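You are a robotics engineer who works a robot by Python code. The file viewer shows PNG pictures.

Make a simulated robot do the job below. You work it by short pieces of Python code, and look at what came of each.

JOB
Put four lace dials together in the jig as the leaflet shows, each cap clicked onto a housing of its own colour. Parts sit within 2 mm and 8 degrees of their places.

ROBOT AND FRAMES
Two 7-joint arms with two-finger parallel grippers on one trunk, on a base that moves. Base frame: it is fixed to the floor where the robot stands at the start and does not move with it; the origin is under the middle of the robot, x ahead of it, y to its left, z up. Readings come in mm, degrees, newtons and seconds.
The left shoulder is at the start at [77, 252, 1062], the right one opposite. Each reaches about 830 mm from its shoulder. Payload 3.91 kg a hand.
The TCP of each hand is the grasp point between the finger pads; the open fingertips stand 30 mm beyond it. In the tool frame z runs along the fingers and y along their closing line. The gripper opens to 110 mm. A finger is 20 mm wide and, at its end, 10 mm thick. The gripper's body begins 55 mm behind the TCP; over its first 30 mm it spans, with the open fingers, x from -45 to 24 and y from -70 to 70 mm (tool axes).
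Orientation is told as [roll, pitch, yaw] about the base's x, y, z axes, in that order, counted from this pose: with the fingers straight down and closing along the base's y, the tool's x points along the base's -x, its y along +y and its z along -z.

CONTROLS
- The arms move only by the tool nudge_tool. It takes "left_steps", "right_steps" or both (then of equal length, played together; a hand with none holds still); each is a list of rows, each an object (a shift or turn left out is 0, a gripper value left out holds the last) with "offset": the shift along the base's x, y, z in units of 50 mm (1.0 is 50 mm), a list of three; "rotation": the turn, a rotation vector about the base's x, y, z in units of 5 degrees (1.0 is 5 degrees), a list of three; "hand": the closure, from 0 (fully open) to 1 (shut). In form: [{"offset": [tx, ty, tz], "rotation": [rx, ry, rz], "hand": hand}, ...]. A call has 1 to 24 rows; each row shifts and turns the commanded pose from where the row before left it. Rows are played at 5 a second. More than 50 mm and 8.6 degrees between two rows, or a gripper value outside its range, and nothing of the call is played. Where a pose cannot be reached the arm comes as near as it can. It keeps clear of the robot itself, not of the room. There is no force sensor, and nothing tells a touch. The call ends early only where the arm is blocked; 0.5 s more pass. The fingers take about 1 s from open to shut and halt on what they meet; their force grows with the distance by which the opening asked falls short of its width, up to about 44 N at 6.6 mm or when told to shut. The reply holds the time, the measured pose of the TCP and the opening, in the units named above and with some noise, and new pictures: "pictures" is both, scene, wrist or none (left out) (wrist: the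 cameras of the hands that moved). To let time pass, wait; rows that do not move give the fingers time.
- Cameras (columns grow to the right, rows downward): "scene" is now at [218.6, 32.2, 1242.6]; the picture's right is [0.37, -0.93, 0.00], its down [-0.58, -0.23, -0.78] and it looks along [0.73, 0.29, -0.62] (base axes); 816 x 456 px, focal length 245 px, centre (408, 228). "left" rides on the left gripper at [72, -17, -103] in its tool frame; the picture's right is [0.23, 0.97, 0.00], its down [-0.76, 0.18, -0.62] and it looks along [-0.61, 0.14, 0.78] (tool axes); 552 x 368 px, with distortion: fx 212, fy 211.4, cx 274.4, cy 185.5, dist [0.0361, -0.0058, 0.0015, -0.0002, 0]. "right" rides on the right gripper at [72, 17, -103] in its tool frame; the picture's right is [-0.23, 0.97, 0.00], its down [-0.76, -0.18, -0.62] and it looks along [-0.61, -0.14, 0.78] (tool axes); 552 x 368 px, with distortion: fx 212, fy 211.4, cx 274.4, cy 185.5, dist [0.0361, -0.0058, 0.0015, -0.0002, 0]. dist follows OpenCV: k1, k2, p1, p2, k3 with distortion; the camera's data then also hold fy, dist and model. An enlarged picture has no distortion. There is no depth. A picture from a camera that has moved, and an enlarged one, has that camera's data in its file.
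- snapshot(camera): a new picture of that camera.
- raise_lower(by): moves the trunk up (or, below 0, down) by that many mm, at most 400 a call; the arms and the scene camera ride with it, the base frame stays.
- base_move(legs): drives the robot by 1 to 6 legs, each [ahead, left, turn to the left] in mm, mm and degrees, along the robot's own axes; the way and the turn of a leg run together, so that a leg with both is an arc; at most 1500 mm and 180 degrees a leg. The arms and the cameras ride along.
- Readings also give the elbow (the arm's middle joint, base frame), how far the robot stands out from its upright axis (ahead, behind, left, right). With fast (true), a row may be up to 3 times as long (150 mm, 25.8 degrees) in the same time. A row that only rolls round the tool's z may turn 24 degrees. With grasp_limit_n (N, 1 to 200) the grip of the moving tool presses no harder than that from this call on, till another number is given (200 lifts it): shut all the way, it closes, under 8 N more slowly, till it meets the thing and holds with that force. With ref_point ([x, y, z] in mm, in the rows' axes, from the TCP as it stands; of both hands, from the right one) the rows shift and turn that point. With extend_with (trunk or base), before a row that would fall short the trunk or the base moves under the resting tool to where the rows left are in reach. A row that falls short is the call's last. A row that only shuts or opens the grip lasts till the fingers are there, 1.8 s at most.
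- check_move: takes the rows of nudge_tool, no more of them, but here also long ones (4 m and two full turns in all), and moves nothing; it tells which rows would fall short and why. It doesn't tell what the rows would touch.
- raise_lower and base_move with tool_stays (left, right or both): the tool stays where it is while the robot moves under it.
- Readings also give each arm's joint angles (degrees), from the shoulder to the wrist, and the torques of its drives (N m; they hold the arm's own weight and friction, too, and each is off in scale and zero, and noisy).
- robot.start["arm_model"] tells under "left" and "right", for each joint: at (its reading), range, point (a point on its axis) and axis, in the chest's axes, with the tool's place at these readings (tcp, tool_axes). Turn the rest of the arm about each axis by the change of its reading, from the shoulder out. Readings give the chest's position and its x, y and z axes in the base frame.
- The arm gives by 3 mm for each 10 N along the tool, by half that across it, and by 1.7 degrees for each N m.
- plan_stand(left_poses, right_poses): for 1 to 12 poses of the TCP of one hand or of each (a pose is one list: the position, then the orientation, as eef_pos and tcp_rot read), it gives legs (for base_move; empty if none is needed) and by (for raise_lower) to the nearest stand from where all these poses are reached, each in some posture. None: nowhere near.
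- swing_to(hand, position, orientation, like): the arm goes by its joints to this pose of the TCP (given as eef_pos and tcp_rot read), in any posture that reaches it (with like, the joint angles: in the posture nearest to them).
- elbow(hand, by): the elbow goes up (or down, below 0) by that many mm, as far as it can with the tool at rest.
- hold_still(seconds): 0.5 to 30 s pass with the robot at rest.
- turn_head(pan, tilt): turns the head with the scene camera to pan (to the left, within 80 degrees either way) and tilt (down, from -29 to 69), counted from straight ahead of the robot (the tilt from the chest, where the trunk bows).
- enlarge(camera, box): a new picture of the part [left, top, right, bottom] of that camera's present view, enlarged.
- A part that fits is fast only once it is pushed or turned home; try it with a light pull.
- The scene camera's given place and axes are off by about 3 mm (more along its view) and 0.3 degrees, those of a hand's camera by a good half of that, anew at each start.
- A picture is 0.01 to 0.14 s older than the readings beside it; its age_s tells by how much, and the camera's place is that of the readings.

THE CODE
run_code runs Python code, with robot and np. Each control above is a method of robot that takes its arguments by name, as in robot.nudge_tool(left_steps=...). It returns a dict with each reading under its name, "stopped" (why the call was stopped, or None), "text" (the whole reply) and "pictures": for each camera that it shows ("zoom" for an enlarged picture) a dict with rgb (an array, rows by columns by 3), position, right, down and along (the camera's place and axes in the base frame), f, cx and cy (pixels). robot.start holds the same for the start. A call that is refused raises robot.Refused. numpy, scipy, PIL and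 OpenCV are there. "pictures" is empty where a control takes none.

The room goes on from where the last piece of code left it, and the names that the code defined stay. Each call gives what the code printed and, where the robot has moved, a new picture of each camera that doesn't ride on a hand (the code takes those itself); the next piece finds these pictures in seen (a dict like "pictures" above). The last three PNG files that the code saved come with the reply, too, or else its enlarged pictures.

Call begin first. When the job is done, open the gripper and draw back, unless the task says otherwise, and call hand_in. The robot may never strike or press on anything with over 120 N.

Request:
begin()

```text
The code runs in /workdir/runs/start0.
clock: 0.0
left_eef_pos: [543.2, 222.9, 1054.7]
left_tcp_rot: [0.0, 0.0, 0.0]
left_gripper_width: 110.1
left_joint angles: [129.9, 36.9, -69.5, 88.3, 96.0, -115.2, 53.8]
left_joint torques: [17.99, 0.63, 7.03, 0.15, -0.34, -0.07, -0.08]
left_elbow: [355.3, 431.0, 1111.8]
right_eef_pos: [322.8, -170.4, 1069.5]
right_tcp_rot: [0.0, -0.1, 0.1]
right_gripper_width: 110.0
right_joint angles: [129.7, 38.8, -54.9, 129.8, -57.6, 115.2, -79.7]
right_joint torques: [11.82, -1.47, 4.45, -3.17, 0.15, -0.14, -0.14]
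right_elbow: [347.1, -442.2, 1112.3]
trunk travel left (down, up): [-325.0, 189.0]
robot x, y, heading: [-1.5, -2.7, -0.1]
stands out: [595.0, 311.0, 507.0, 518.0]
chest position: [59.4, -0.6, 1072.1]
chest axes: [[0.8457, 0.0, -0.5337], [0.0, 1.0, 0.0], [0.5337, 0.0, 0.8457]]
head pan, tilt: [21.9, 38.3]
at 0 s; pictures: scene
```

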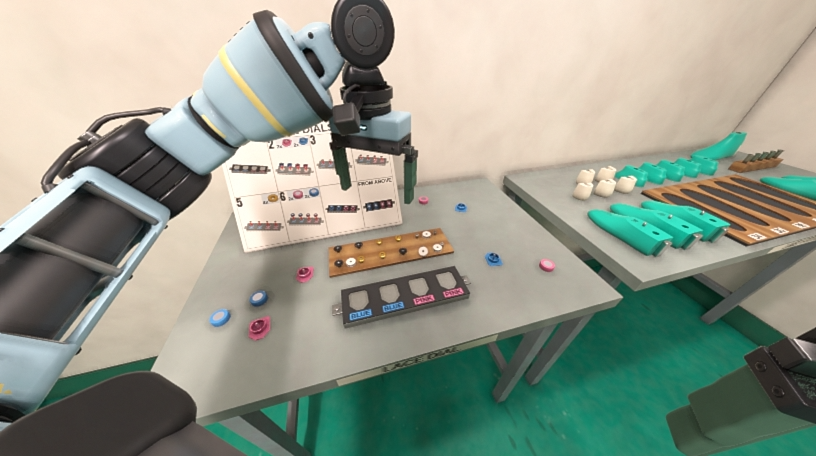

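```python
print(robot.start.keys())
print(robot.start['arm_model'])
from PIL import Image
def save(p,name):
    Image.fromarray(np.asarray(p['rgb']).astype(np.uint8)).save(name)
r=robot.enlarge(camera='scene',box=[215,110,415,260]); save(r['pictures']['zoom'],'a.png')
print({k:v for k,v in r['pictures']['zoom'].items() if k!='rgb'}, r['pictures']['zoom']['rgb'].shape)
r=robot.enlarge(camera='scene',box=[315,215,485,335]); save(r['pictures']['zoom'],'b.png')
r=robot.snapshot(camera='left'); save(r['pictures']['left'],'c.png')
print(r['text'])
```

```text
dict_keys(['stopped', 'text', 'clock', 'left_eef_pos', 'left_tcp_rot', 'left_gripper_width', 'left_joint angles', 'left_joint torques', 'left_elbow', 'right_eef_pos', 'right_tcp_rot', 'right_gripper_width', 'right_joint angles', 'right_joint torques', 'right_elbow', 'trunk travel left (down, up)', 'robot x, y, heading', 'stands out', 'chest position', 'chest axes', 'head pan, tilt', 'pictures', 'arm_model'])
{'left': {'at': [129.92, 36.94, -69.5, 88.31, 95.98, -115.17, 53.82], 'range': [[-66.0, 170.0], [-23.0, 147.0], [-147.0, 147.0], [2.0, 144.0], [-164.0, 164.0], [-115.0, 115.0], [-172.0, 172.0]], 'point': [[20.0, 182.0, 0.0], [20.0, 252.0, 0.0], [81.2, 312.0, 51.2], [230.2, 429.6, 189.6], [270.5, 376.4, 267.8], [317.6, 223.8, 402.5], [346.9, 223.8, 355.9]], 'axis': [[0.0, -1.0, 0.0], [-0.6417, 0.0, 0.767], [-0.613, -0.601, -0.5129], [0.7625, -0.2799, -0.5833], [-0.2251, 0.7305, -0.6447], [-0.6827, -0.5904, -0.4306], [-0.5335, 0.0, 0.8458]], 'slides': [False, False, False, False, False, False, False], 'tcp': [418.9, 223.8, 241.8], 'tool_axes': [[-0.8458, -0.0001, -0.5335], [-0.0001, 1.0, 0.0], [0.5335, 0.0, -0.8458]]}, 'right': {'at': [129.72, 38.79, -54.86, 129.79, -57.57, 115.16, -79.69], 'range': [[-66.0, 170.0], [-23.0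, 147.0], [-147.0, 147.0], [2.0, 144.0], [-164.0, 164.0], [-115.0, 115.0], [-172.0, 172.0]], 'point': [[20.0, -182.0, 0.0], [20.0, -252.0, 0.0], [79.9, -314.5, 49.7], [220.3, -441.4, 188.9], [198.9, -356.0, 242.0], [122.9, -169.9, 299.0], [152.3, -170.0, 252.5]], 'axis': [[0.0, -1.0, 0.0], [0.6391, 0.0, -0.7691], [0.5995, -0.6264, 0.4981], [-0.7999, -0.4487, 0.3985], [-0.3636, 0.8907, 0.2729], [-0.8319, -0.1787, -0.5253], [0.534, -0.0003, -0.8455]], 'slides': [False, False, False, False, False, False, False], 'tcp': [224.4, -170.0, 138.3], 'tool_axes': [[-0.8455, 0.0003, -0.534], [0.0005, 1.0, -0.0001], [0.534, -0.0003, -0.8455]]}}
{'position': array([ 218.6,   32.2, 1242.6]), 'right': array([ 0.3732, -0.9277,  0.    ]), 'down': array([-0.5754, -0.2315, -0.7844]), 'along': array([ 0.7278,  0.2928, -0.6202]), 'f': 743.9, 'cx': 690.7, 'cy': 358.7, 'age_s': 0.018} (456, 816, 3)
taken
at 0 s; pictures: a.png, b.png, c.png
```

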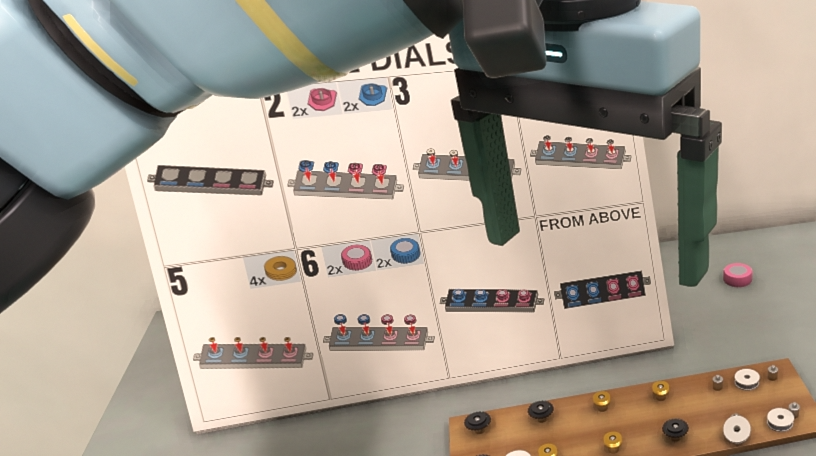

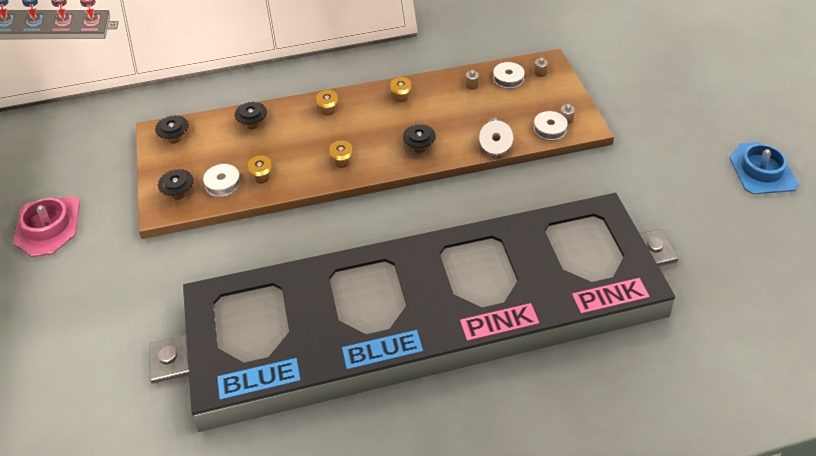

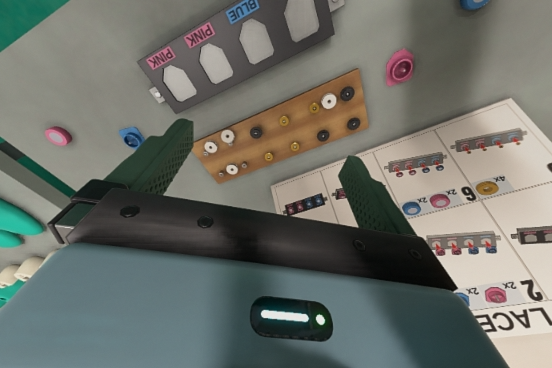

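```python
r=robot.nudge_tool(left_steps=[{"offset":[-0.8,0.5,0]}]*5)
print(r['text'])
r=robot.enlarge(camera='scene',box=[215,110,415,260]); save(r['pictures']['zoom'],'a.png')
```

```text
clock: 1.5
left_eef_pos: [341.8, 350.9, 1055.7]
left_tcp_rot: [0.0, -0.2, -0.1]
left_gripper_width: 110.1
left_joint angles: [144.9, 76.6, -76.2, 127.7, 117.7, -113.8, 57.7]
left_joint torques: [7.35, -3.87, 5.23, -2.66, -0.44, -0.17, -0.11]
left_elbow: [171.3, 569.1, 1106.2]
right_eef_pos: [322.6, -170.4, 1069.5]
right_tcp_rot: [0.0, -0.1, 0.1]
right_gripper_width: 110.0
right_joint angles: [130.0, 38.7, -54.7, 129.6, -57.3, 115.3, -79.6]
right_joint torques: [12.2, -2.31, 4.06, -3.48, 0.09, -0.04, -0.08]
right_elbow: [346.6, -438.5, 1115.6]
left joints allow a turn about the tool's z of: [230.0, -110.0]
trunk travel left (down, up): [-325.0, 189.0]
robot x, y, heading: [-1.6, -2.7, -0.1]
stands out: [420.0, 312.0, 639.0, 518.0]
chest position: [60.0, 0.6, 1071.8]
chest axes: [[0.8447, -0.0001, -0.5353], [0.0001, 1.0, 0.0], [0.5353, -0.0001, 0.8447]]
head pan, tilt: [21.9, 38.3]
at 2 s; pictures: scene, a.png
```

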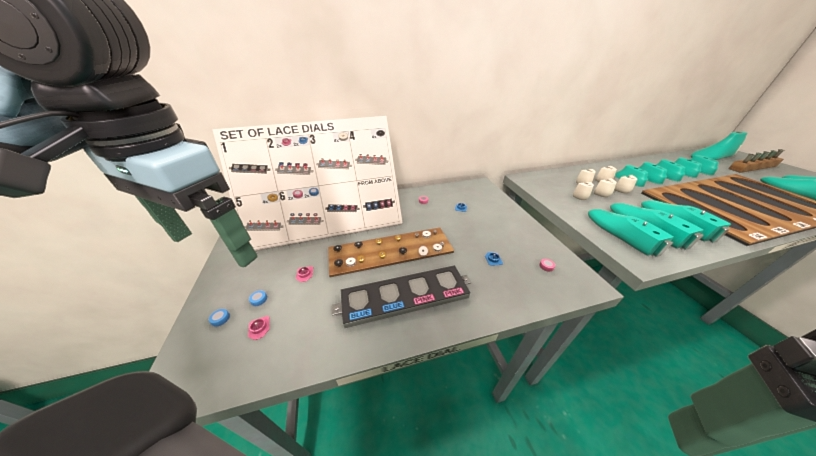

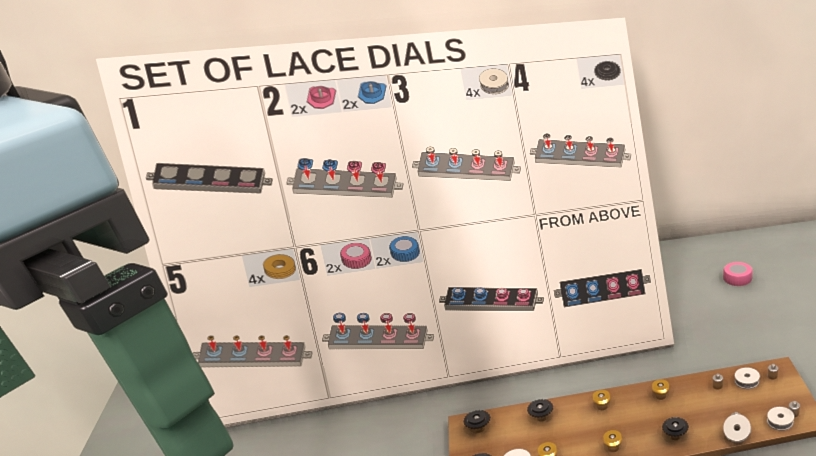

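```python
ims=[]
for b in ([262,130,330,182],[305,125,395,180],[228,183,328,240],[322,175,405,225]):
    r=robot.enlarge(camera='scene',box=b); ims.append(r['pictures']['zoom']['rgb'])
Image.fromarray(np.vstack(ims[:2])).save('a.png');Image.fromarray(np.vstack(ims[2:])).save('b.png')
r=robot.enlarge(camera='scene',box=[325,222,460,282]); save(r['pictures']['zoom'],'c.png')
```

```text
at 2 s; pictures: a.png, b.png, c.png
```

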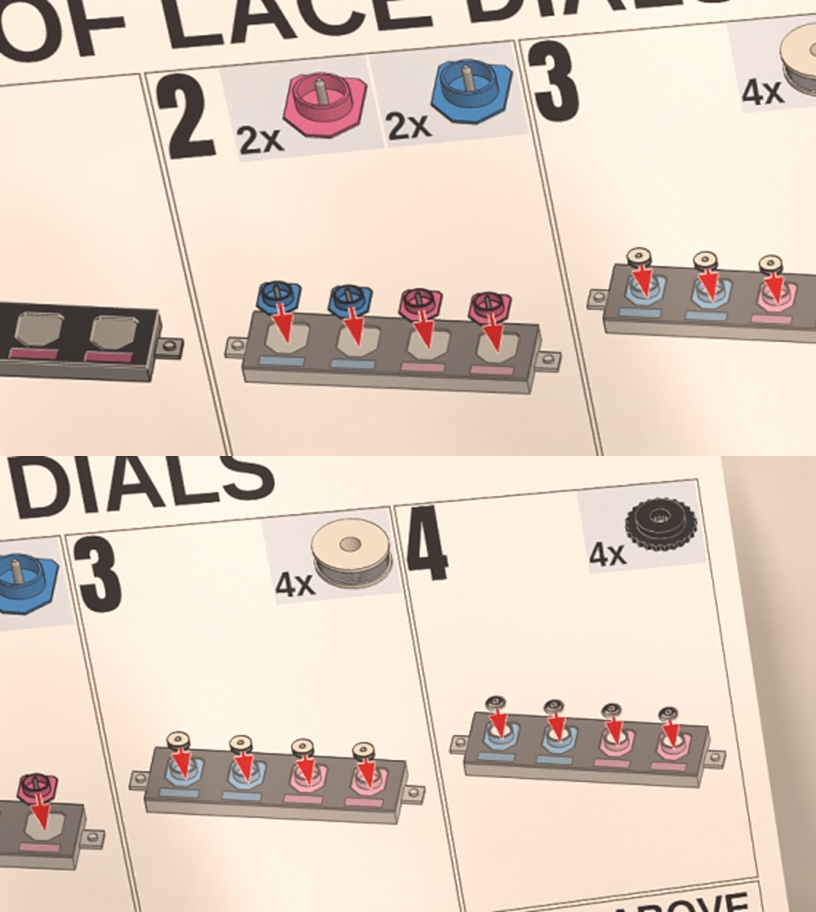

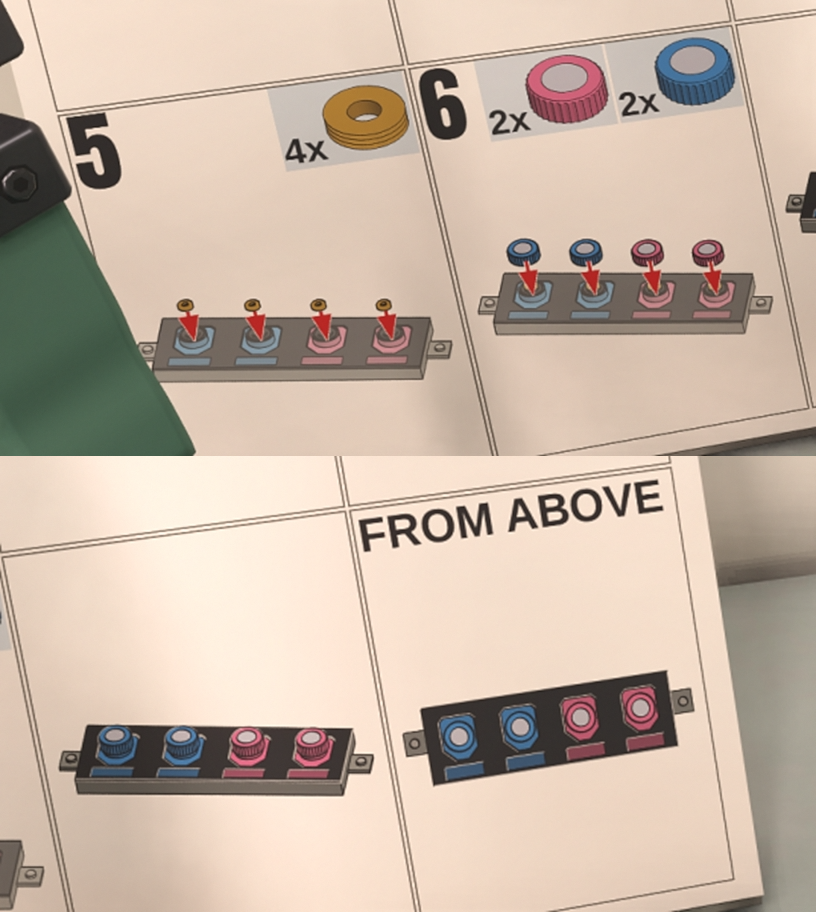

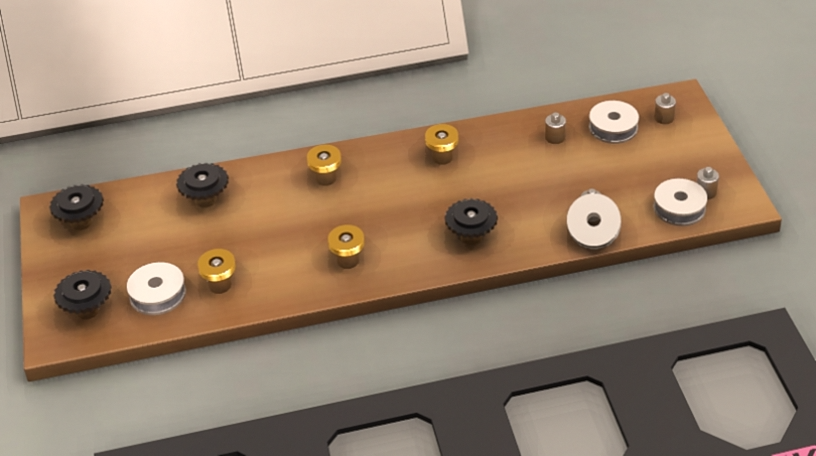

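```python
import cv2, json
from scipy.spatial.transform import Rotation as Rot
np.set_printoptions(precision=2,suppress=True,linewidth=150)
def camK(p):
    fy=p.get('fy',p['f']); 
    K=np.array([[p['f'],0,p['cx']],[0,fy,p['cy']],[0,0,1.]])
    d=np.array(p['dist'],float) if p.get('dist') is not None else np.zeros(5)
    return K,d
def camR(p): return np.array([p['right'],p['down'],p['along']],float).T
def ray(p,uv):
    K,d=camK(p)
    n=cv2.undistortPoints(np.array([[uv]],float),K,d)[0,0]
    v=camR(p)@np.array([n[0],n[1],1.]); return np.array(p['position'],float),v/np.linalg.norm(v)
def proj(p,X):
    K,d=camK(p); X=np.atleast_2d(np.array(X,float))
    Xc=(X-np.array(p['position']))@camR(p)
    uv,_=cv2.projectPoints(Xc,np.zeros(3),np.zeros(3),K,d)
    return uv.reshape(-1,2)
def onz(p,uv,z):
    o,v=ray(p,uv); return o+v*(z-o[2])/v[2]
def tri(obs):
    A=np.zeros((3,3));b=np.zeros(3);rs=[ray(p,uv) for p,uv in obs]
    for o,v in rs:
        M=np.eye(3)-np.outer(v,v);A+=M;b+=M@o
    X=np.linalg.solve(A,b)
    return X,[round(float(np.linalg.norm(np.cross(X-o,v))),2) for o,v in rs]
def snap(c): return robot.snapshot(camera=c)['pictures'][c]
def zoom(c,b): return robot.enlarge(camera=c,box=[int(round(x)) for x in b])['pictures']['zoom']
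L0=snap('left');R0=snap('right');S0=snap('scene')
print({k:v for k,v in L0.items() if k!='rgb'})
save(L0,'a.png');save(R0,'b.png')
for z in (750,800,850):
    print(z,[onz(S0,uv,z) for uv in [(343,312),(466,288),(197,421),(621,297),(488,180)]])
```

```text
{'position': array([ 267.9,  334.2, 1158.2]), 'right': array([-0.23,  0.97, -0.  ]), 'down': array([0.76, 0.18, 0.62]), 'along': array([ 0.61,  0.14, -0.78]), 'f': 212.0, 'cx': 274.4, 'cy': 185.5, 'fy': 211.4, 'dist': array([ 0.04, -0.01,  0.  , -0.  ,  0.  ]), 'model': 'radial', 'age_s': 0.014}
750 [array([456.84, 285.84, 750.  ]), array([626.71,  41.95, 750.  ]), array([200.09, 392.7 , 750.  ]), array([ 738.24, -306.05,  750.  ]), array([1232.01,   68.89,  750.  ])]
800 [array([432.6 , 259.99, 800.  ]), array([585.16,  40.96, 800.  ]), array([202.02, 355.95, 800.  ]), array([ 685.32, -271.58,  800.  ]), array([1128.77,   65.15,  800.  ])]
850 [array([408.36, 234.14, 850.  ]), array([543.61,  39.96, 850.  ]), array([203.94, 319.21, 850.  ]), array([ 632.41, -237.11,  850.  ]), array([1025.53,   61.41,  850.  ])]
at 2 s; pictures: a.png, b.png
```

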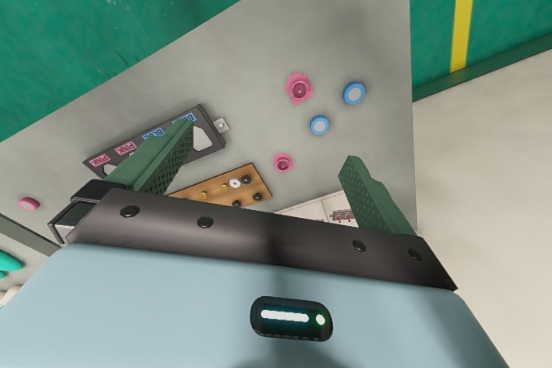

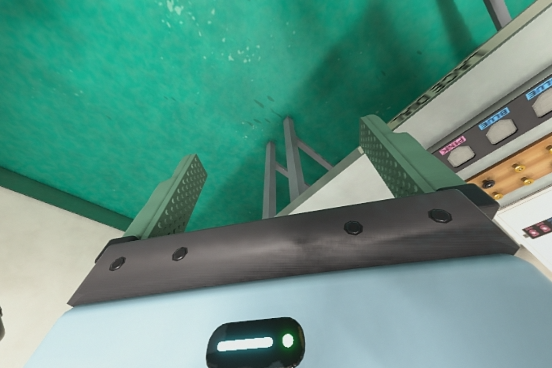

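```python
for a,b in [((219,316),(354,93)),((258,297),(319,125)),((259,326),(299,88)),((305,272),(283,162)),((547,263),(28,203)),((336,310),(222,125))]:
    print(tri([(S0,a),(L0,b)]))
z=zoom('left',[260,60,380,180]);save(z,'a.png')
z=zoom('scene',[195,255,325,345]);save(z,'b.png')
z=zoom('scene',[405,185,575,285]);save(z,'c.png')
```

```text
(array([331.35, 475.04, 809.25]), [1.1, 1.1])
(array([392.55, 440.92, 808.95]), [0.69, 0.69])
(array([345.83, 390.99, 802.47]), [0.14, 0.14])
(array([486.15, 401.35, 801.78]), [1.9, 1.9])
(array([ 725.26, -126.81,  802.57]), [4.33, 4.33])
(array([434.57, 277.69, 797.41]), [1.93, 1.93])
at 2 s; pictures: a.png, b.png, c.png
```

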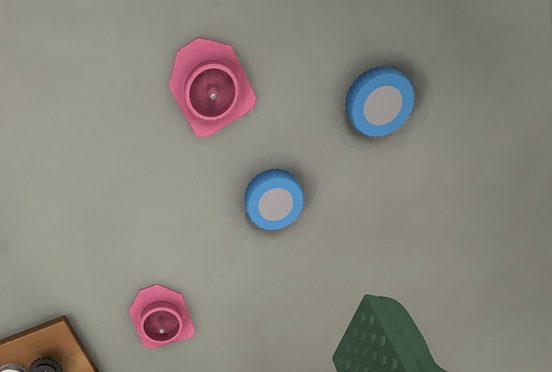

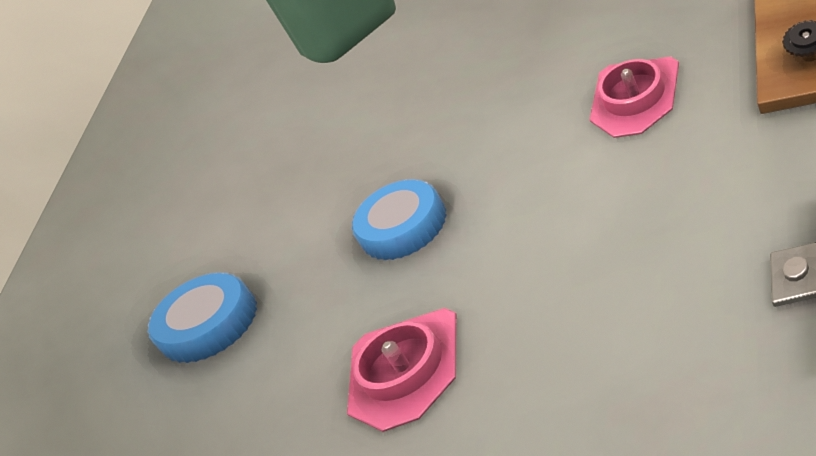

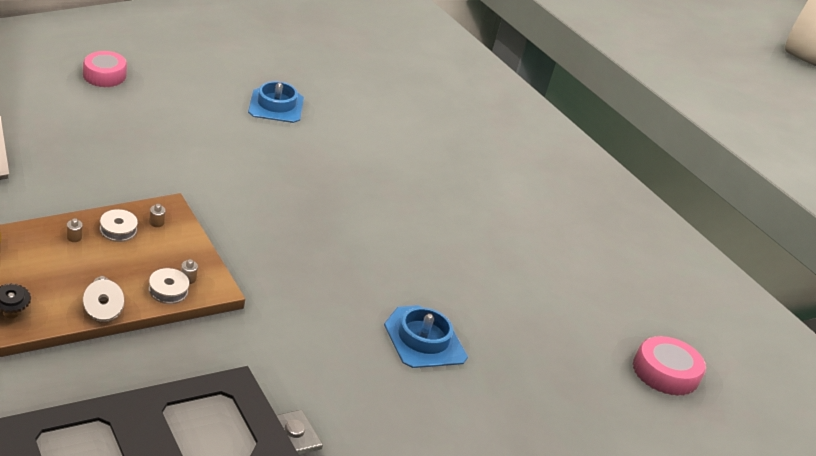

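```python
pts={'jigFL':((345,325),805),'jigFR':((469,294),805),'edgeL':((197,421),795),'edgeR':((621,297),795),'backR':((488,180),795),
'bh1':((493,259),802),'bh2':((461,207),802),'pc1':((547,263),806),'pc2':((423,200),806),'ph1':((259,327),802),'ph2':((305,273),802),'bc1':((219,316),806),'bc2':((258,297),806),
'boardFL':((330,275),803),'boardFR':((454,250),803),'boardBL':((328,247),803),'boardBR':((441,229),803),'leafL':((245,250),795),'leafR':((402,223),795)}
P={k:onz(S0,*v) for k,v in pts.items()}
d=P['edgeL']-P['edgeR']; ang=np.degrees(np.arctan2(d[1],d[0]))-90; print(ang)
d=P['jigFL']-P['jigFR']; print(np.degrees(np.arctan2(d[1],d[0]))-90)
a=np.radians(ang); n=np.array([np.cos(a),np.sin(a),0]);u=np.array([-np.sin(a),np.cos(a),0])
for k,v in P.items(): print(k,v,round(v@n),round(v@u))
```

```text
37.60240223058811
37.76014553096452
jigFL [407.85 238.02 805.  ] 468 -60
jigFR [567.64  31.73 805.  ] 469 -321
edgeL [201.82 359.63 795.  ] 379 162
edgeR [ 690.62 -275.03  795.  ] 379 -639
backR [1139.1    65.52  795.  ] 942 -643
bh1 [697.27  -3.64 802.  ] 550 -428
bh2 [899.78 120.83 802.  ] 787 -453
pc1 [ 727.9  -126.45  806.  ] 500 -544
pc2 [888.11 247.24 806.  ] 854 -346
ph1 [344.29 389.69 802.  ] 511 99
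ph2 [485.77 399.88 802.  ] 629 20
bc1 [331.07 478.34 806.  ] 554 177
bc2 [392.99 443.54 806.  ] 582 112
boardFL [501.93 341.1  803.  ] 606 -36
boardFR [691.83  94.03 803.  ] 605 -348
boardBL [579.56 403.71 803.  ] 705 -34
boardBR [763.65 149.26 803.  ] 696 -348
leafL [494.81 606.45 795.  ] 762 179
leafR [757.79 268.46 795.  ] 764 -250
at 2 s; pictures: none, as the robot has not moved
```

```python
r=robot.base_move(legs=[[0,0,37.7],[0,-190,0]])
print(r['text'])
```

```text
clock: 5.7
left_eef_pos: [168.6, 338.2, 1055.4]
left_tcp_rot: [0.0, 0.0, 38.4]
left_gripper_width: 110.1
left_joint angles: [144.8, 76.5, -76.3, 127.5, 117.7, -114.0, 57.7]
left_joint torques: [7.96, -3.18, 5.74, -2.45, -0.3, -0.04, -0.11]
left_elbow: [-99.2, 404.5, 1107.1]
right_eef_pos: [476.9, -79.9, 1071.0]
right_tcp_rot: [0.0, 0.1, 38.3]
right_gripper_width: 110.0
right_joint angles: [130.1, 38.7, -54.7, 129.6, -57.3, 115.3, -79.6]
right_joint torques: [12.31, -2.25, 4.2, -3.87, 0.12, -0.11, -0.1]
right_elbow: [665.0, -278.1, 1113.4]
trunk travel left (down, up): [-323.0, 191.0]
robot x, y, heading: [119.9, -150.7, 38.4]
stands out: [420.0, 312.0, 639.0, 517.0]
chest position: [165.3, -111.0, 1071.8]
chest axes: [[0.663, 0.5232, -0.5354], [-0.6197, 0.7848, -0.0005], [0.4199, 0.3321, 0.8446]]
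head pan, tilt: [21.9, 38.3]
at 6 s; pictures: scene
```

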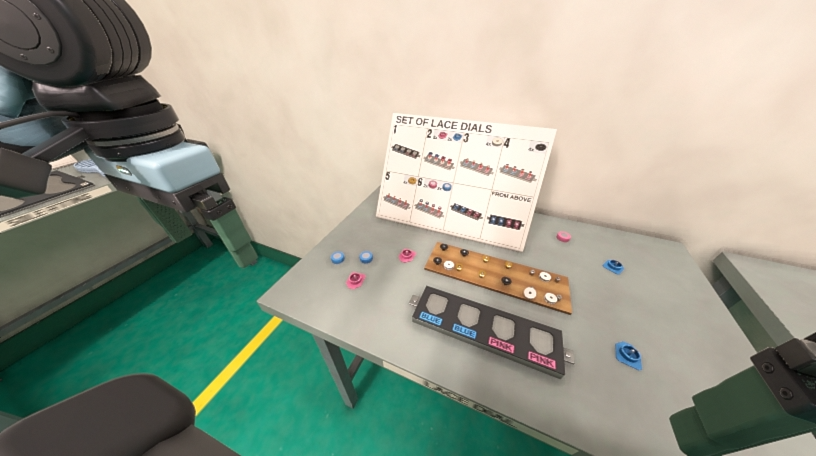

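```python
r=robot.turn_head(pan=0,tilt=30)
print(r['text'])
A0=37.7
nT=np.array([np.cos(np.radians(A0)),np.sin(np.radians(A0)),0]);uT=np.array([-nT[1],nT[0],0]);zT=np.array([0,0,1.])
RT=np.array([nT,uT,zT]).T
def W(p): return RT@np.array(p,float)
def T(p): return RT.T@np.array(p,float)
def pose(nuz,yaw=0): return list(map(float,W(nuz)))+[0,0,A0+yaw]
for nm,Lp,Rp in [('far',None,[pose([854,-346,830]),pose([787,-453,830])]),
  ('all',[pose([554,177,830]),pose([510,-90,835]),pose([680,-60,835])],[pose([854,-346,830]),pose([787,-453,830]),pose([500,-544,830]),pose([510,-90,835])]),
  ('near',[pose([554,177,830]),pose([510,-90,835]),pose([680,-60,835]),pose([510,-290,835])],[pose([680,-330,830]),pose([500,-544,830]),pose([510,-90,835])])]:
    kw={}
    if Lp: kw['left_poses']=Lp
    if Rp: kw['right_poses']=Rp
    print(nm,robot.plan_stand(**kw)['text'])
```

```text
clock: 7.0
left_eef_pos: [169.2, 338.8, 1055.9]
left_tcp_rot: [0.0, 0.0, 38.4]
left_gripper_width: 110.1
left_joint angles: [144.8, 76.5, -76.3, 127.5, 117.7, -113.9, 57.7]
left_joint torques: [8.05, -3.71, 5.62, -2.35, -0.33, -0.05, -0.1]
left_elbow: [-95.4, 405.0, 1105.8]
right_eef_pos: [476.1, -81.6, 1070.7]
right_tcp_rot: [0.0, 0.1, 38.3]
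right_gripper_width: 110.0
right_joint angles: [130.1, 38.7, -54.7, 129.6, -57.3, 115.3, -79.6]
right_joint torques: [11.75, -1.83, 4.43, -3.11, 0.09, -0.14, -0.14]
right_elbow: [665.5, -280.5, 1114.2]
trunk travel left (down, up): [-323.0, 191.0]
robot x, y, heading: [120.1, -151.0, 38.4]
stands out: [420.0, 312.0, 639.0, 517.0]
chest position: [165.3, -111.8, 1070.9]
chest axes: [[0.6629, 0.5234, -0.5354], [-0.6197, 0.7849, 0.0], [0.4202, 0.3318, 0.8446]]
head pan, tilt: [-0.1, 30.0]
far legs: [[300.0, 0.0, 0.0]]
by: 0.0
all legs: [[225.0, 75.0, 0.0]]
by: 0.0
near legs: [[150.0, -75.0, 0.0]]
by: 0.0
at 7 s; pictures: scene
```

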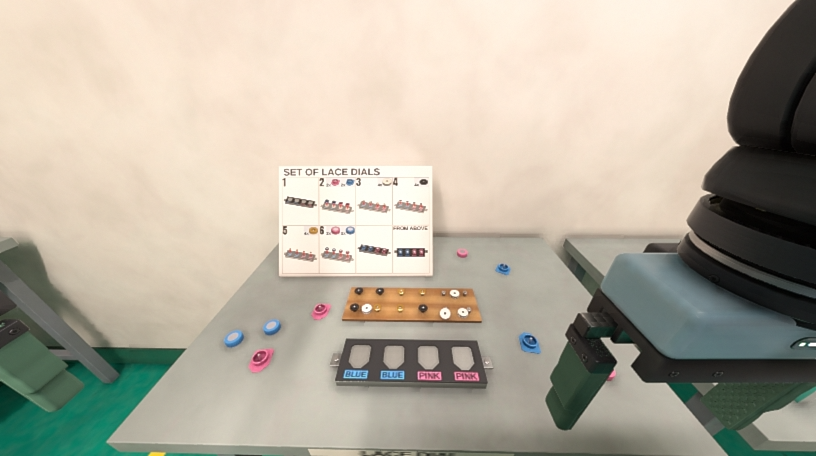

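```python
r=robot.turn_head(pan=0,tilt=62)
save(snap('left'),'a.png');save(snap('right'),'b.png')
S1=r['pictures']['scene'];print(T(S1['position']),T(S1['along']))
```

```text
[ 215.18 -187.8  1219.3 ] [ 0.59  0.01 -0.8 ]
at 8 s; pictures: scene, a.png, b.png
```

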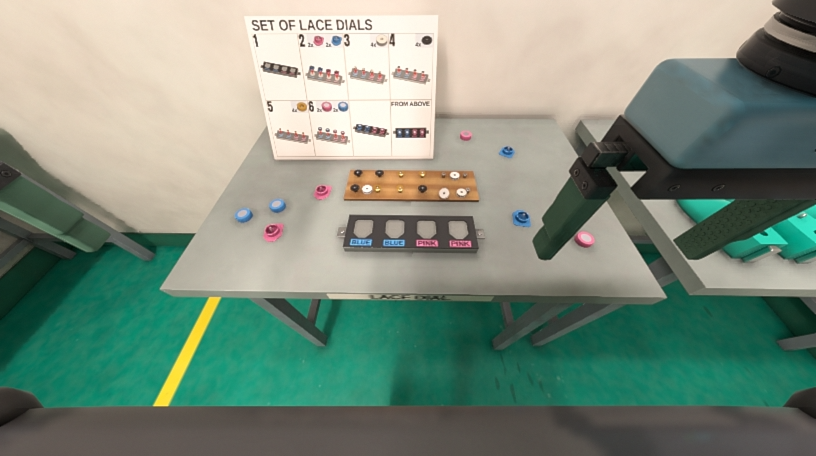

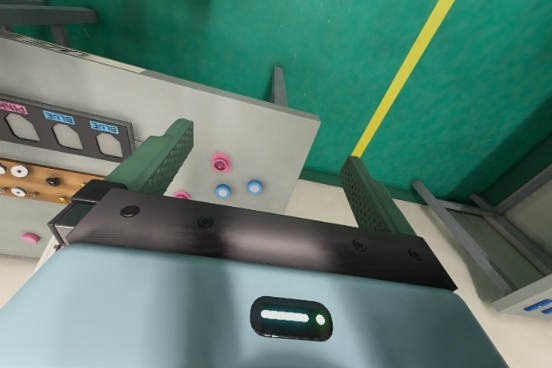

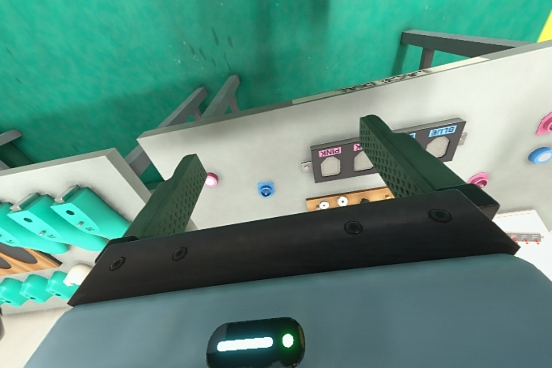

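```python
for uv in [(322,346),(499,349),(535,345)]: print(T(onz(S1,uv,0)))
r=robot.nudge_tool(left_steps=[{"rotation":[0,0,-4]}]*5,pictures='wrist')
print(r['text'])
L1=r['pictures']['left'];save(L1,'a.png')
```

```text
[443.38 207.2    0.  ]
[ 438.24 -598.74    0.  ]
[ 456.45 -767.1     0.  ]
clock: 9.7
left_eef_pos: [169.7, 339.3, 1055.8]
left_tcp_rot: [-0.2, -0.2, -61.9]
left_gripper_width: 110.1
left_joint angles: [134.3, 75.9, -65.5, 127.6, 116.7, -115.8, -41.6]
left_joint torques: [8.66, -1.06, 5.61, -1.62, -0.29, -0.1, -0.07]
left_elbow: [-96.1, 406.8, 1098.9]
right_eef_pos: [476.2, -81.6, 1070.7]
right_tcp_rot: [0.0, 0.1, 38.3]
right_gripper_width: 110.0
right_joint angles: [129.4, 38.9, -55.0, 130.0, -57.8, 115.0, -79.8]
right_joint torques: [12.38, -2.12, 4.04, -3.38, 0.16, -0.17, -0.13]
right_elbow: [663.5, -281.7, 1117.1]
left joints allow a turn about the tool's z of: [130.0, -210.0]
trunk travel left (down, up): [-323.0, 191.0]
robot x, y, heading: [120.1, -151.0, 38.4]
stands out: [420.0, 311.0, 640.0, 518.0]
chest position: [165.5, -111.8, 1074.3]
chest axes: [[0.6644, 0.5246, -0.5322], [-0.6197, 0.7848, 0.0], [0.4177, 0.3298, 0.8466]]
head pan, tilt: [-0.1, 53.5]
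at 10 s; pictures: scene, a.png
```

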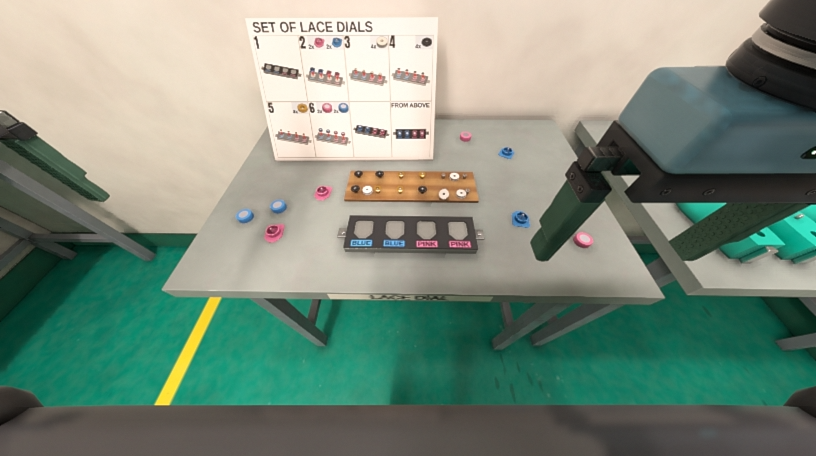

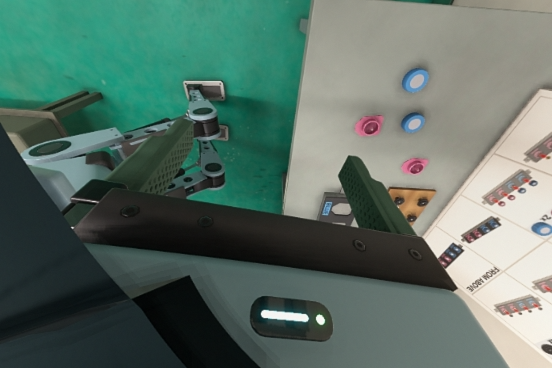

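```python
print(T(onz(L1,(226,92),20)),T(onz(L1,(184,85),20)),T(onz(L1,(229,134),20)))
for z in (300,400,500,600): print(T(onz(L1,(220,122),z)),T(onz(L1,(225,180),z)))
z=zoom('left',[0,50,260,230]);save(z,'a.png')
```

```text
[107.84 -77.98  20.  ] [-95.8  -59.37  20.  ] [ 105.31 -305.81   20.  ]
[ 129.35 -120.08  300.  ] [ 123.65 -425.03  300.  ]
[153.68 -78.15 400.  ] [ 148.64 -347.55  400.  ]
[178.   -36.21 500.  ] [ 173.63 -270.08  500.  ]
[202.33   5.72 600.  ] [ 198.62 -192.6   600.  ]
at 10 s; pictures: a.png
```

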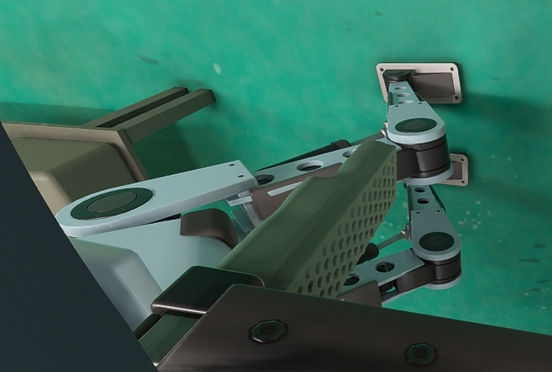

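```python
r=robot.nudge_tool(left_steps=[{"rotation":[0,0,4]}]*5)
r=robot.base_move(legs=[[170,0,-0.6]])
print(r['text'])
for i in range(4):
    r=robot.hold_still(seconds=0.5);print(r['left_eef_pos'],r['left_tcp_rot'],r['right_eef_pos'],r['right_tcp_rot'],r['robot x, y, heading'],r['chest position'])
```

```text
clock: 12.8
left_eef_pos: [306.1, 445.8, 1052.6]
left_tcp_rot: [0.0, 0.1, 38.0]
left_gripper_width: 110.1
left_joint angles: [138.9, 76.8, -71.5, 128.2, 116.5, -114.2, 57.8]
left_joint torques: [8.26, -2.51, 5.64, -2.19, -0.32, -0.12, -0.12]
left_elbow: [36.7, 511.3, 1105.1]
right_eef_pos: [612.6, 23.8, 1070.2]
right_tcp_rot: [0.1, 0.0, 38.1]
right_gripper_width: 110.0
right_joint angles: [128.9, 39.0, -55.2, 130.3, -58.2, 114.8, -79.9]
right_joint torques: [11.8, -1.27, 4.24, -3.19, 0.13, -0.13, -0.14]
right_elbow: [799.9, -177.3, 1117.2]
trunk travel left (down, up): [-330.0, 184.0]
robot x, y, heading: [252.7, -44.2, 38.0]
stands out: [420.0, 310.0, 640.0, 519.0]
chest position: [299.8, -5.7, 1077.5]
chest axes: [[0.6669, 0.5239, -0.5299], [-0.6178, 0.7864, 0.0], [0.4167, 0.3273, 0.8481]]
head pan, tilt: [-0.1, 53.5]
[306.2, 445.9, 1052.8] [0.0, 0.1, 38.0] [612.7, 23.9, 1070.4] [0.1, 0.0, 38.1] [253.1, -43.9, 38.0] [299.8, -5.7, 1077.5]
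[306.2, 445.8, 1052.8] [0.0, 0.0, 38.0] [612.7, 23.8, 1070.4] [0.1, 0.0, 38.1] [253.1, -43.9, 38.0] [299.8, -5.7, 1077.5]
[306.2, 445.8, 1052.8] [0.0, 0.1, 38.0] [612.7, 23.8, 1070.4] [0.1, 0.0, 38.1] [253.1, -43.9, 38.0] [299.8, -5.7, 1077.5]
[306.2, 445.8, 1052.8] [0.0, 0.1, 38.0] [612.7, 23.9, 1070.4] [0.1, 0.0, 38.1] [253.1, -43.9, 38.0] [299.8, -5.7, 1077.5]
at 15 s; pictures: scene
```

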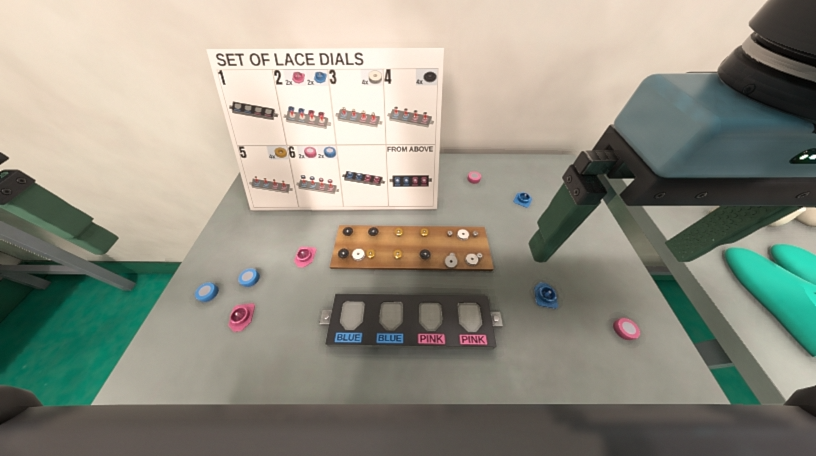

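```python
R0m=np.diag([-1.,1,-1])
def Rtool(rpy): return Rot.from_euler('xyz',rpy,degrees=True).as_matrix()@R0m
def Rt(yaw=0,pitch=0,roll=0):
    # tool orientation: yaw relative to table; pitch/roll about yawed axes
    return Rot.from_euler('xyz',[roll,pitch,A0+yaw],degrees=True).as_matrix()@R0m
ST={'r':r}
def upd(r): ST['r']=r; return r
def cur(h):
    r=ST['r']; return T(r[h+'_eef_pos']),Rtool(r[h+'_tcp_rot'])
def rpyT(R):
    e=Rot.from_matrix(RT.T@R@R0m).as_euler('xyz',degrees=True); return e
def show(h):
    p,R=cur(h);r=ST['r'];print(h,'pos',p,'rpy',rpyT(R),'w',r[h+'_gripper_width'],'q',r[h+'_joint angles'],'stop',r['stopped'])
def rows(dp,dR=None,step=30,astep=6,n=None,hand=None):
    rv=np.zeros(3) if dR is None else np.degrees(Rot.from_matrix(dR).as_rotvec())
    dw=W(dp)
    if n is None: n=max(1,int(np.ceil(max(np.linalg.norm(dw)/step,np.linalg.norm(rv)/astep))))
    out=[{"offset":list(map(float,dw/n/50)),"rotation":list(map(float,rv/n/5))} for i in range(n)]
    if hand is not None: out[0]['hand']=float(hand)
    return out
def play(h,rs,**kw):
    r=None
    for i in range(0,len(rs),24):
        r=upd(robot.nudge_tool(**{h+'_steps':rs[i:i+24]},**kw))
        if r['stopped']: print('STOPPED',r['stopped']); break
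    return r
def go(h,p=None,R=None,step=30,astep=6,fine=0,tol=0.25,hand=None):
    p0,Rc=cur(h)
    p=p0 if p is None else np.array(p,float)
    R=Rc if R is None else R
    r=play(h,rows(p-p0,R@Rc.T,step,astep,hand=hand))
    for i in range(fine):
        if r['stopped']: break
        p0,Rc=cur(h)
        if np.linalg.norm(p-p0)<tol and np.degrees(Rot.from_matrix(R@Rc.T).magnitude())<0.25: break
        r=play(h,rows(p-p0,R@Rc.T,step,astep))
    return r
def chk(h,p,R):
    p0,Rc=cur(h)
    return robot.check_move(**{h+'_steps':rows(np.array(p)-p0,R@Rc.T,n=4)})['text']
def topview(p,z,n0,n1,u0,u1,s=4,grid=10):
    # picture: up = +n, left = +u
    nn=np.arange(n1,n0,-1/s);uu=np.arange(u1,u0,-1/s)
    N,U=np.meshgrid(nn,uu,indexing='ij')
    X=np.stack([N,U,np.full_like(N,z)],-1).reshape(-1,3)@RT.T
    uv=proj(p,X).reshape(N.shape+(2,)).astype(np.float32)
    im=cv2.remap(np.asarray(p['rgb']),uv[...,0],uv[...,1],cv2.INTER_CUBIC)
    if grid:
        for a in np.arange(np.ceil(n0/grid)*grid,n1,grid):
            y=int(round((n1-a)*s));cv2.line(im,(0,y),(6,y),(255,255,0),1);cv2.putText(im,'%d'%a,(8,y+4),0,0.35,(255,255,0),1)
        for a in np.arange(np.ceil(u0/grid)*grid,u1,grid):
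            x=int(round((u1-a)*s));cv2.line(im,(x,0),(x,6),(255,255,0),1);cv2.putText(im,'%d'%a,(x-12,18),0,0.33,(255,255,0),1)
    return im
def sv(im,name): Image.fromarray(np.asarray(im).astype(np.uint8)).save(name)
SJ=zoom('scene',[315,280,510,360]);SB=zoom('scene',[325,215,500,280])
save(SJ,'a.png');save(SB,'b.png')
print(SJ['rgb'].shape,SJ['f'],T(SJ['position']))
for p in [[854,-346,830],[787,-453,830],[500,-544,830],[510,-90,835],[680,-60,835]]: print(p,chk('right',p,Rt(0)))
```

```text
(456, 816, 3) 1024.0 [ 385.71 -186.77 1226.2 ]
[854, -346, 830] every row is in reach
[787, -453, 830] every row is in reach
[500, -544, 830] every row is in reach
[510, -90, 835] every row is in reach
[680, -60, 835] every row is in reach
at 15 s; pictures: scene, a.png, b.png
```

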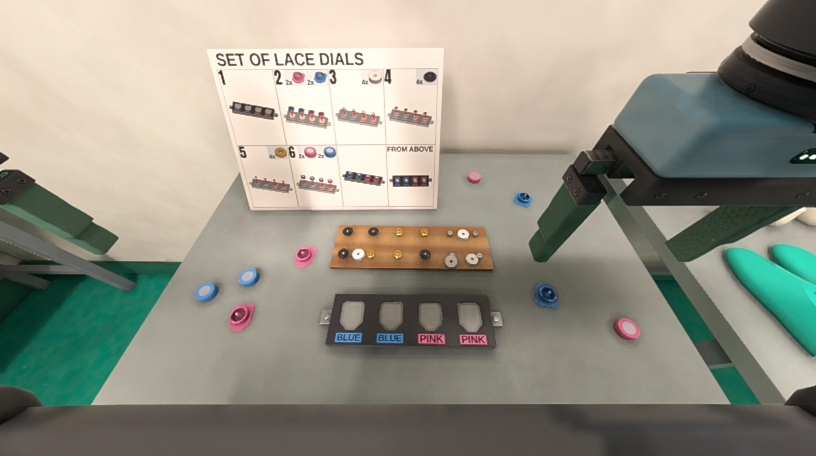

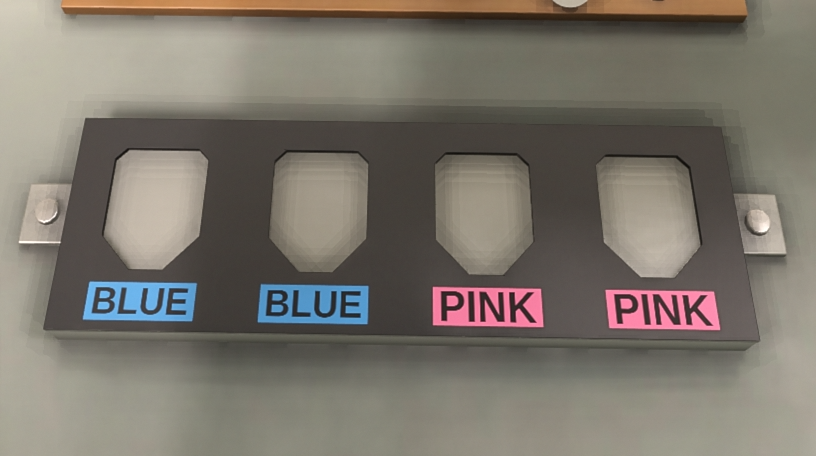

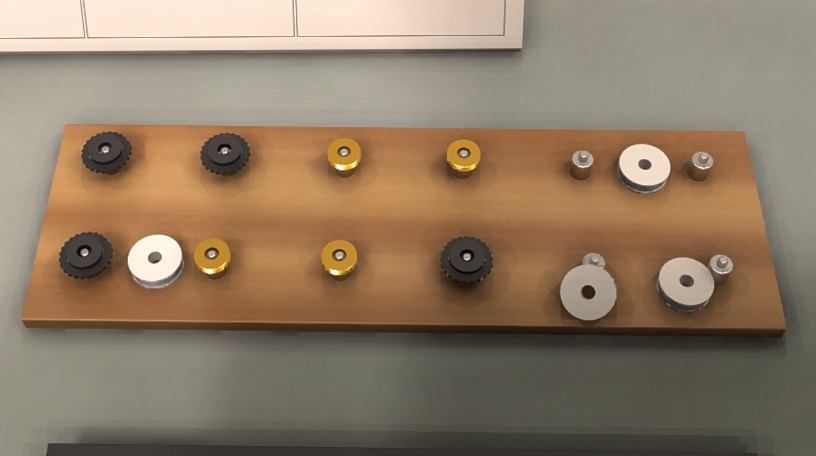

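```python
show('right')
go('right',[520,-230,920],Rt(0),fine=2);show('right')
p=snap('right');save(p,'a.png')
z=zoom('right',[150,20,420,200]);save(z,'b.png')
```

```text
right pos [ 499.4  -355.77 1070.4 ] rpy [0.1 0.  0.4] w 110.0 q [128.9, 39.0, -55.2, 130.3, -58.2, 114.8, -79.9] stop None
right pos [ 520.21 -231.06  919.9 ] rpy [-0.2 -0.5 -0.1] w 110.0 q [124.1, 21.7, -84.3, 126.9, -84.7, 94.3, -74.1] stop None
at 18 s; pictures: scene, a.png, b.png
```

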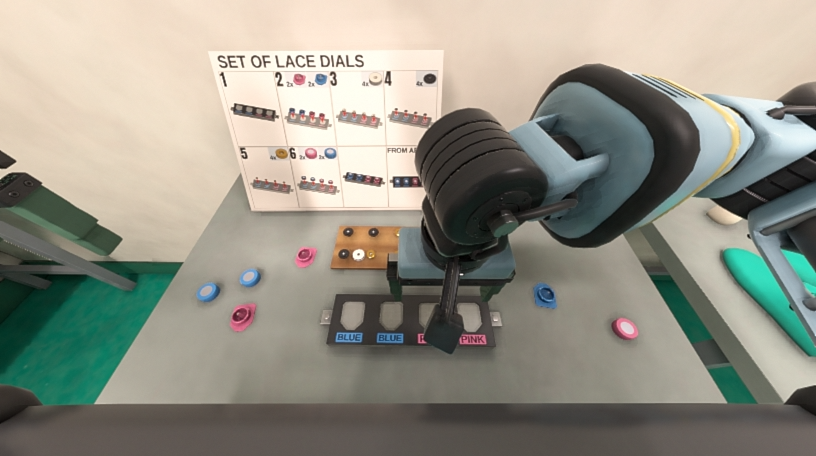

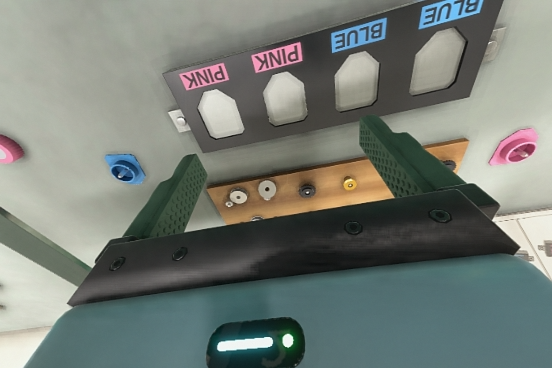

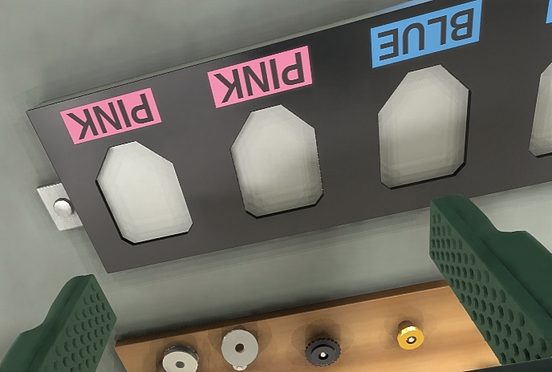

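```python
def nud(h,dp,dR=None,n=1,**kw):
    r=play(h,rows(np.array(dp,float),dR,n=n),**kw); return r
def st(h):
    p,R=cur(h); return np.r_[p,rpyT(R),T(ST['r']['chest position']),ST['r']['clock']]
print(st('right'))
for dp in [(0,0,0),(0,0,0),(0,.5,0),(0,.5,0),(0,.5,0),(0,-.5,0),(0,-.5,0),(0,-.5,0),(.5,0,0),(.5,0,0),(-.5,0,0),(-.5,0,0),(0,0,-.5),(0,0,-.5),(0,0,-5),(0,0,-5),(0,0,10),(0,5,0),(0,-5,0),(5,0,0),(-5,0,0)]:
    nud('right',dp);print(dp,st('right'))
upd(robot.hold_still(seconds=1));print(st('right'))
```

```text
[ 520.21 -231.06  919.9    -0.2    -0.5    -0.1   234.58 -187.88 1080.5    17.8 ]
(0, 0, 0) [ 520.35 -231.04  919.9    -0.2    -0.4    -0.1   234.66 -187.94 1080.5    18.1 ]
(0, 0, 0) [ 520.35 -231.04  919.9    -0.2    -0.4    -0.1   234.66 -187.94 1080.5    18.4 ]
(0, 0.5, 0) [ 520.35 -231.04  919.9    -0.2    -0.4    -0.1   234.66 -187.94 1080.5    18.7 ]
(0, 0.5, 0) [ 518.75 -229.68  918.3    -0.2    -0.4    -0.1   234.66 -187.94 1080.5    19.5 ]
(0, 0.5, 0) [ 518.75 -229.68  918.4    -0.2    -0.4    -0.1   234.66 -187.94 1080.5    19.8 ]
(0, -0.5, 0) [ 519.64 -229.99  920.7    -0.2    -0.4    -0.1   234.66 -187.94 1080.5    20.4 ]
(0, -0.5, 0) [ 519.7  -229.91  920.7    -0.2    -0.4    -0.1   234.66 -187.94 1080.5    20.7 ]
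(0, -0.5, 0) [ 519.7  -229.91  920.7    -0.2    -0.4    -0.1   234.66 -187.94 1080.5    21.  ]
(0.5, 0, 0) [ 519.62 -229.85  920.7    -0.2    -0.4    -0.1   234.66 -187.94 1080.5    21.3 ]
(0.5, 0, 0) [ 520.51 -231.17  920.3    -0.2    -0.4    -0.1   234.66 -187.94 1080.5    21.9 ]
(-0.5, 0, 0) [ 518.61 -229.2   920.5    -0.2    -0.4    -0.1   234.66 -187.94 1080.5    22.3 ]
(-0.5, 0, 0) [ 518.14 -229.97  919.9    -0.2    -0.4    -0.1   234.66 -187.94 1080.5    22.7 ]
(0, 0, -0.5) [ 518.46 -229.08  919.1    -0.2    -0.4    -0.1   234.66 -187.94 1080.5    23.2 ]
(0, 0, -0.5) [ 518.38 -229.01  919.     -0.2    -0.4    -0.1   234.66 -187.94 1080.5    23.5 ]
(0, 0, -5) [ 519.37 -231.17  913.4    -0.2    -0.4    -0.1   234.74 -188.   1080.4    24.  ]
(0, 0, -5) [ 520.09 -230.72  909.6    -0.2    -0.4    -0.1   234.66 -187.94 1080.5    24.5 ]
(0, 0, 10) [ 518.02 -231.27  918.7    -0.2    -0.4    -0.1   233.95 -188.53 1072.5    25.2 ]
(0, 5, 0) [ 520.49 -225.46  920.4    -0.2    -0.4    -0.1   234.14 -188.29 1072.5    25.7 ]
(0, -5, 0) [ 518.9  -231.44  919.3    -0.2    -0.4    -0.1   234.03 -188.59 1072.5    26.3 ]
(5, 0, 0) [ 525.09 -230.79  919.8    -0.2    -0.4    -0.1   234.17 -188.57 1072.5    26.9 ]
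(-5, 0, 0) [ 519.24 -231.33  920.6    -0.2    -0.5    -0.1   234.01 -188.45 1072.5    27.5 ]
[ 519.44 -231.23  920.5    -0.2    -0.4    -0.1   234.09 -188.51 1072.5    28.5 ]
at 29 s; pictures: scene
```

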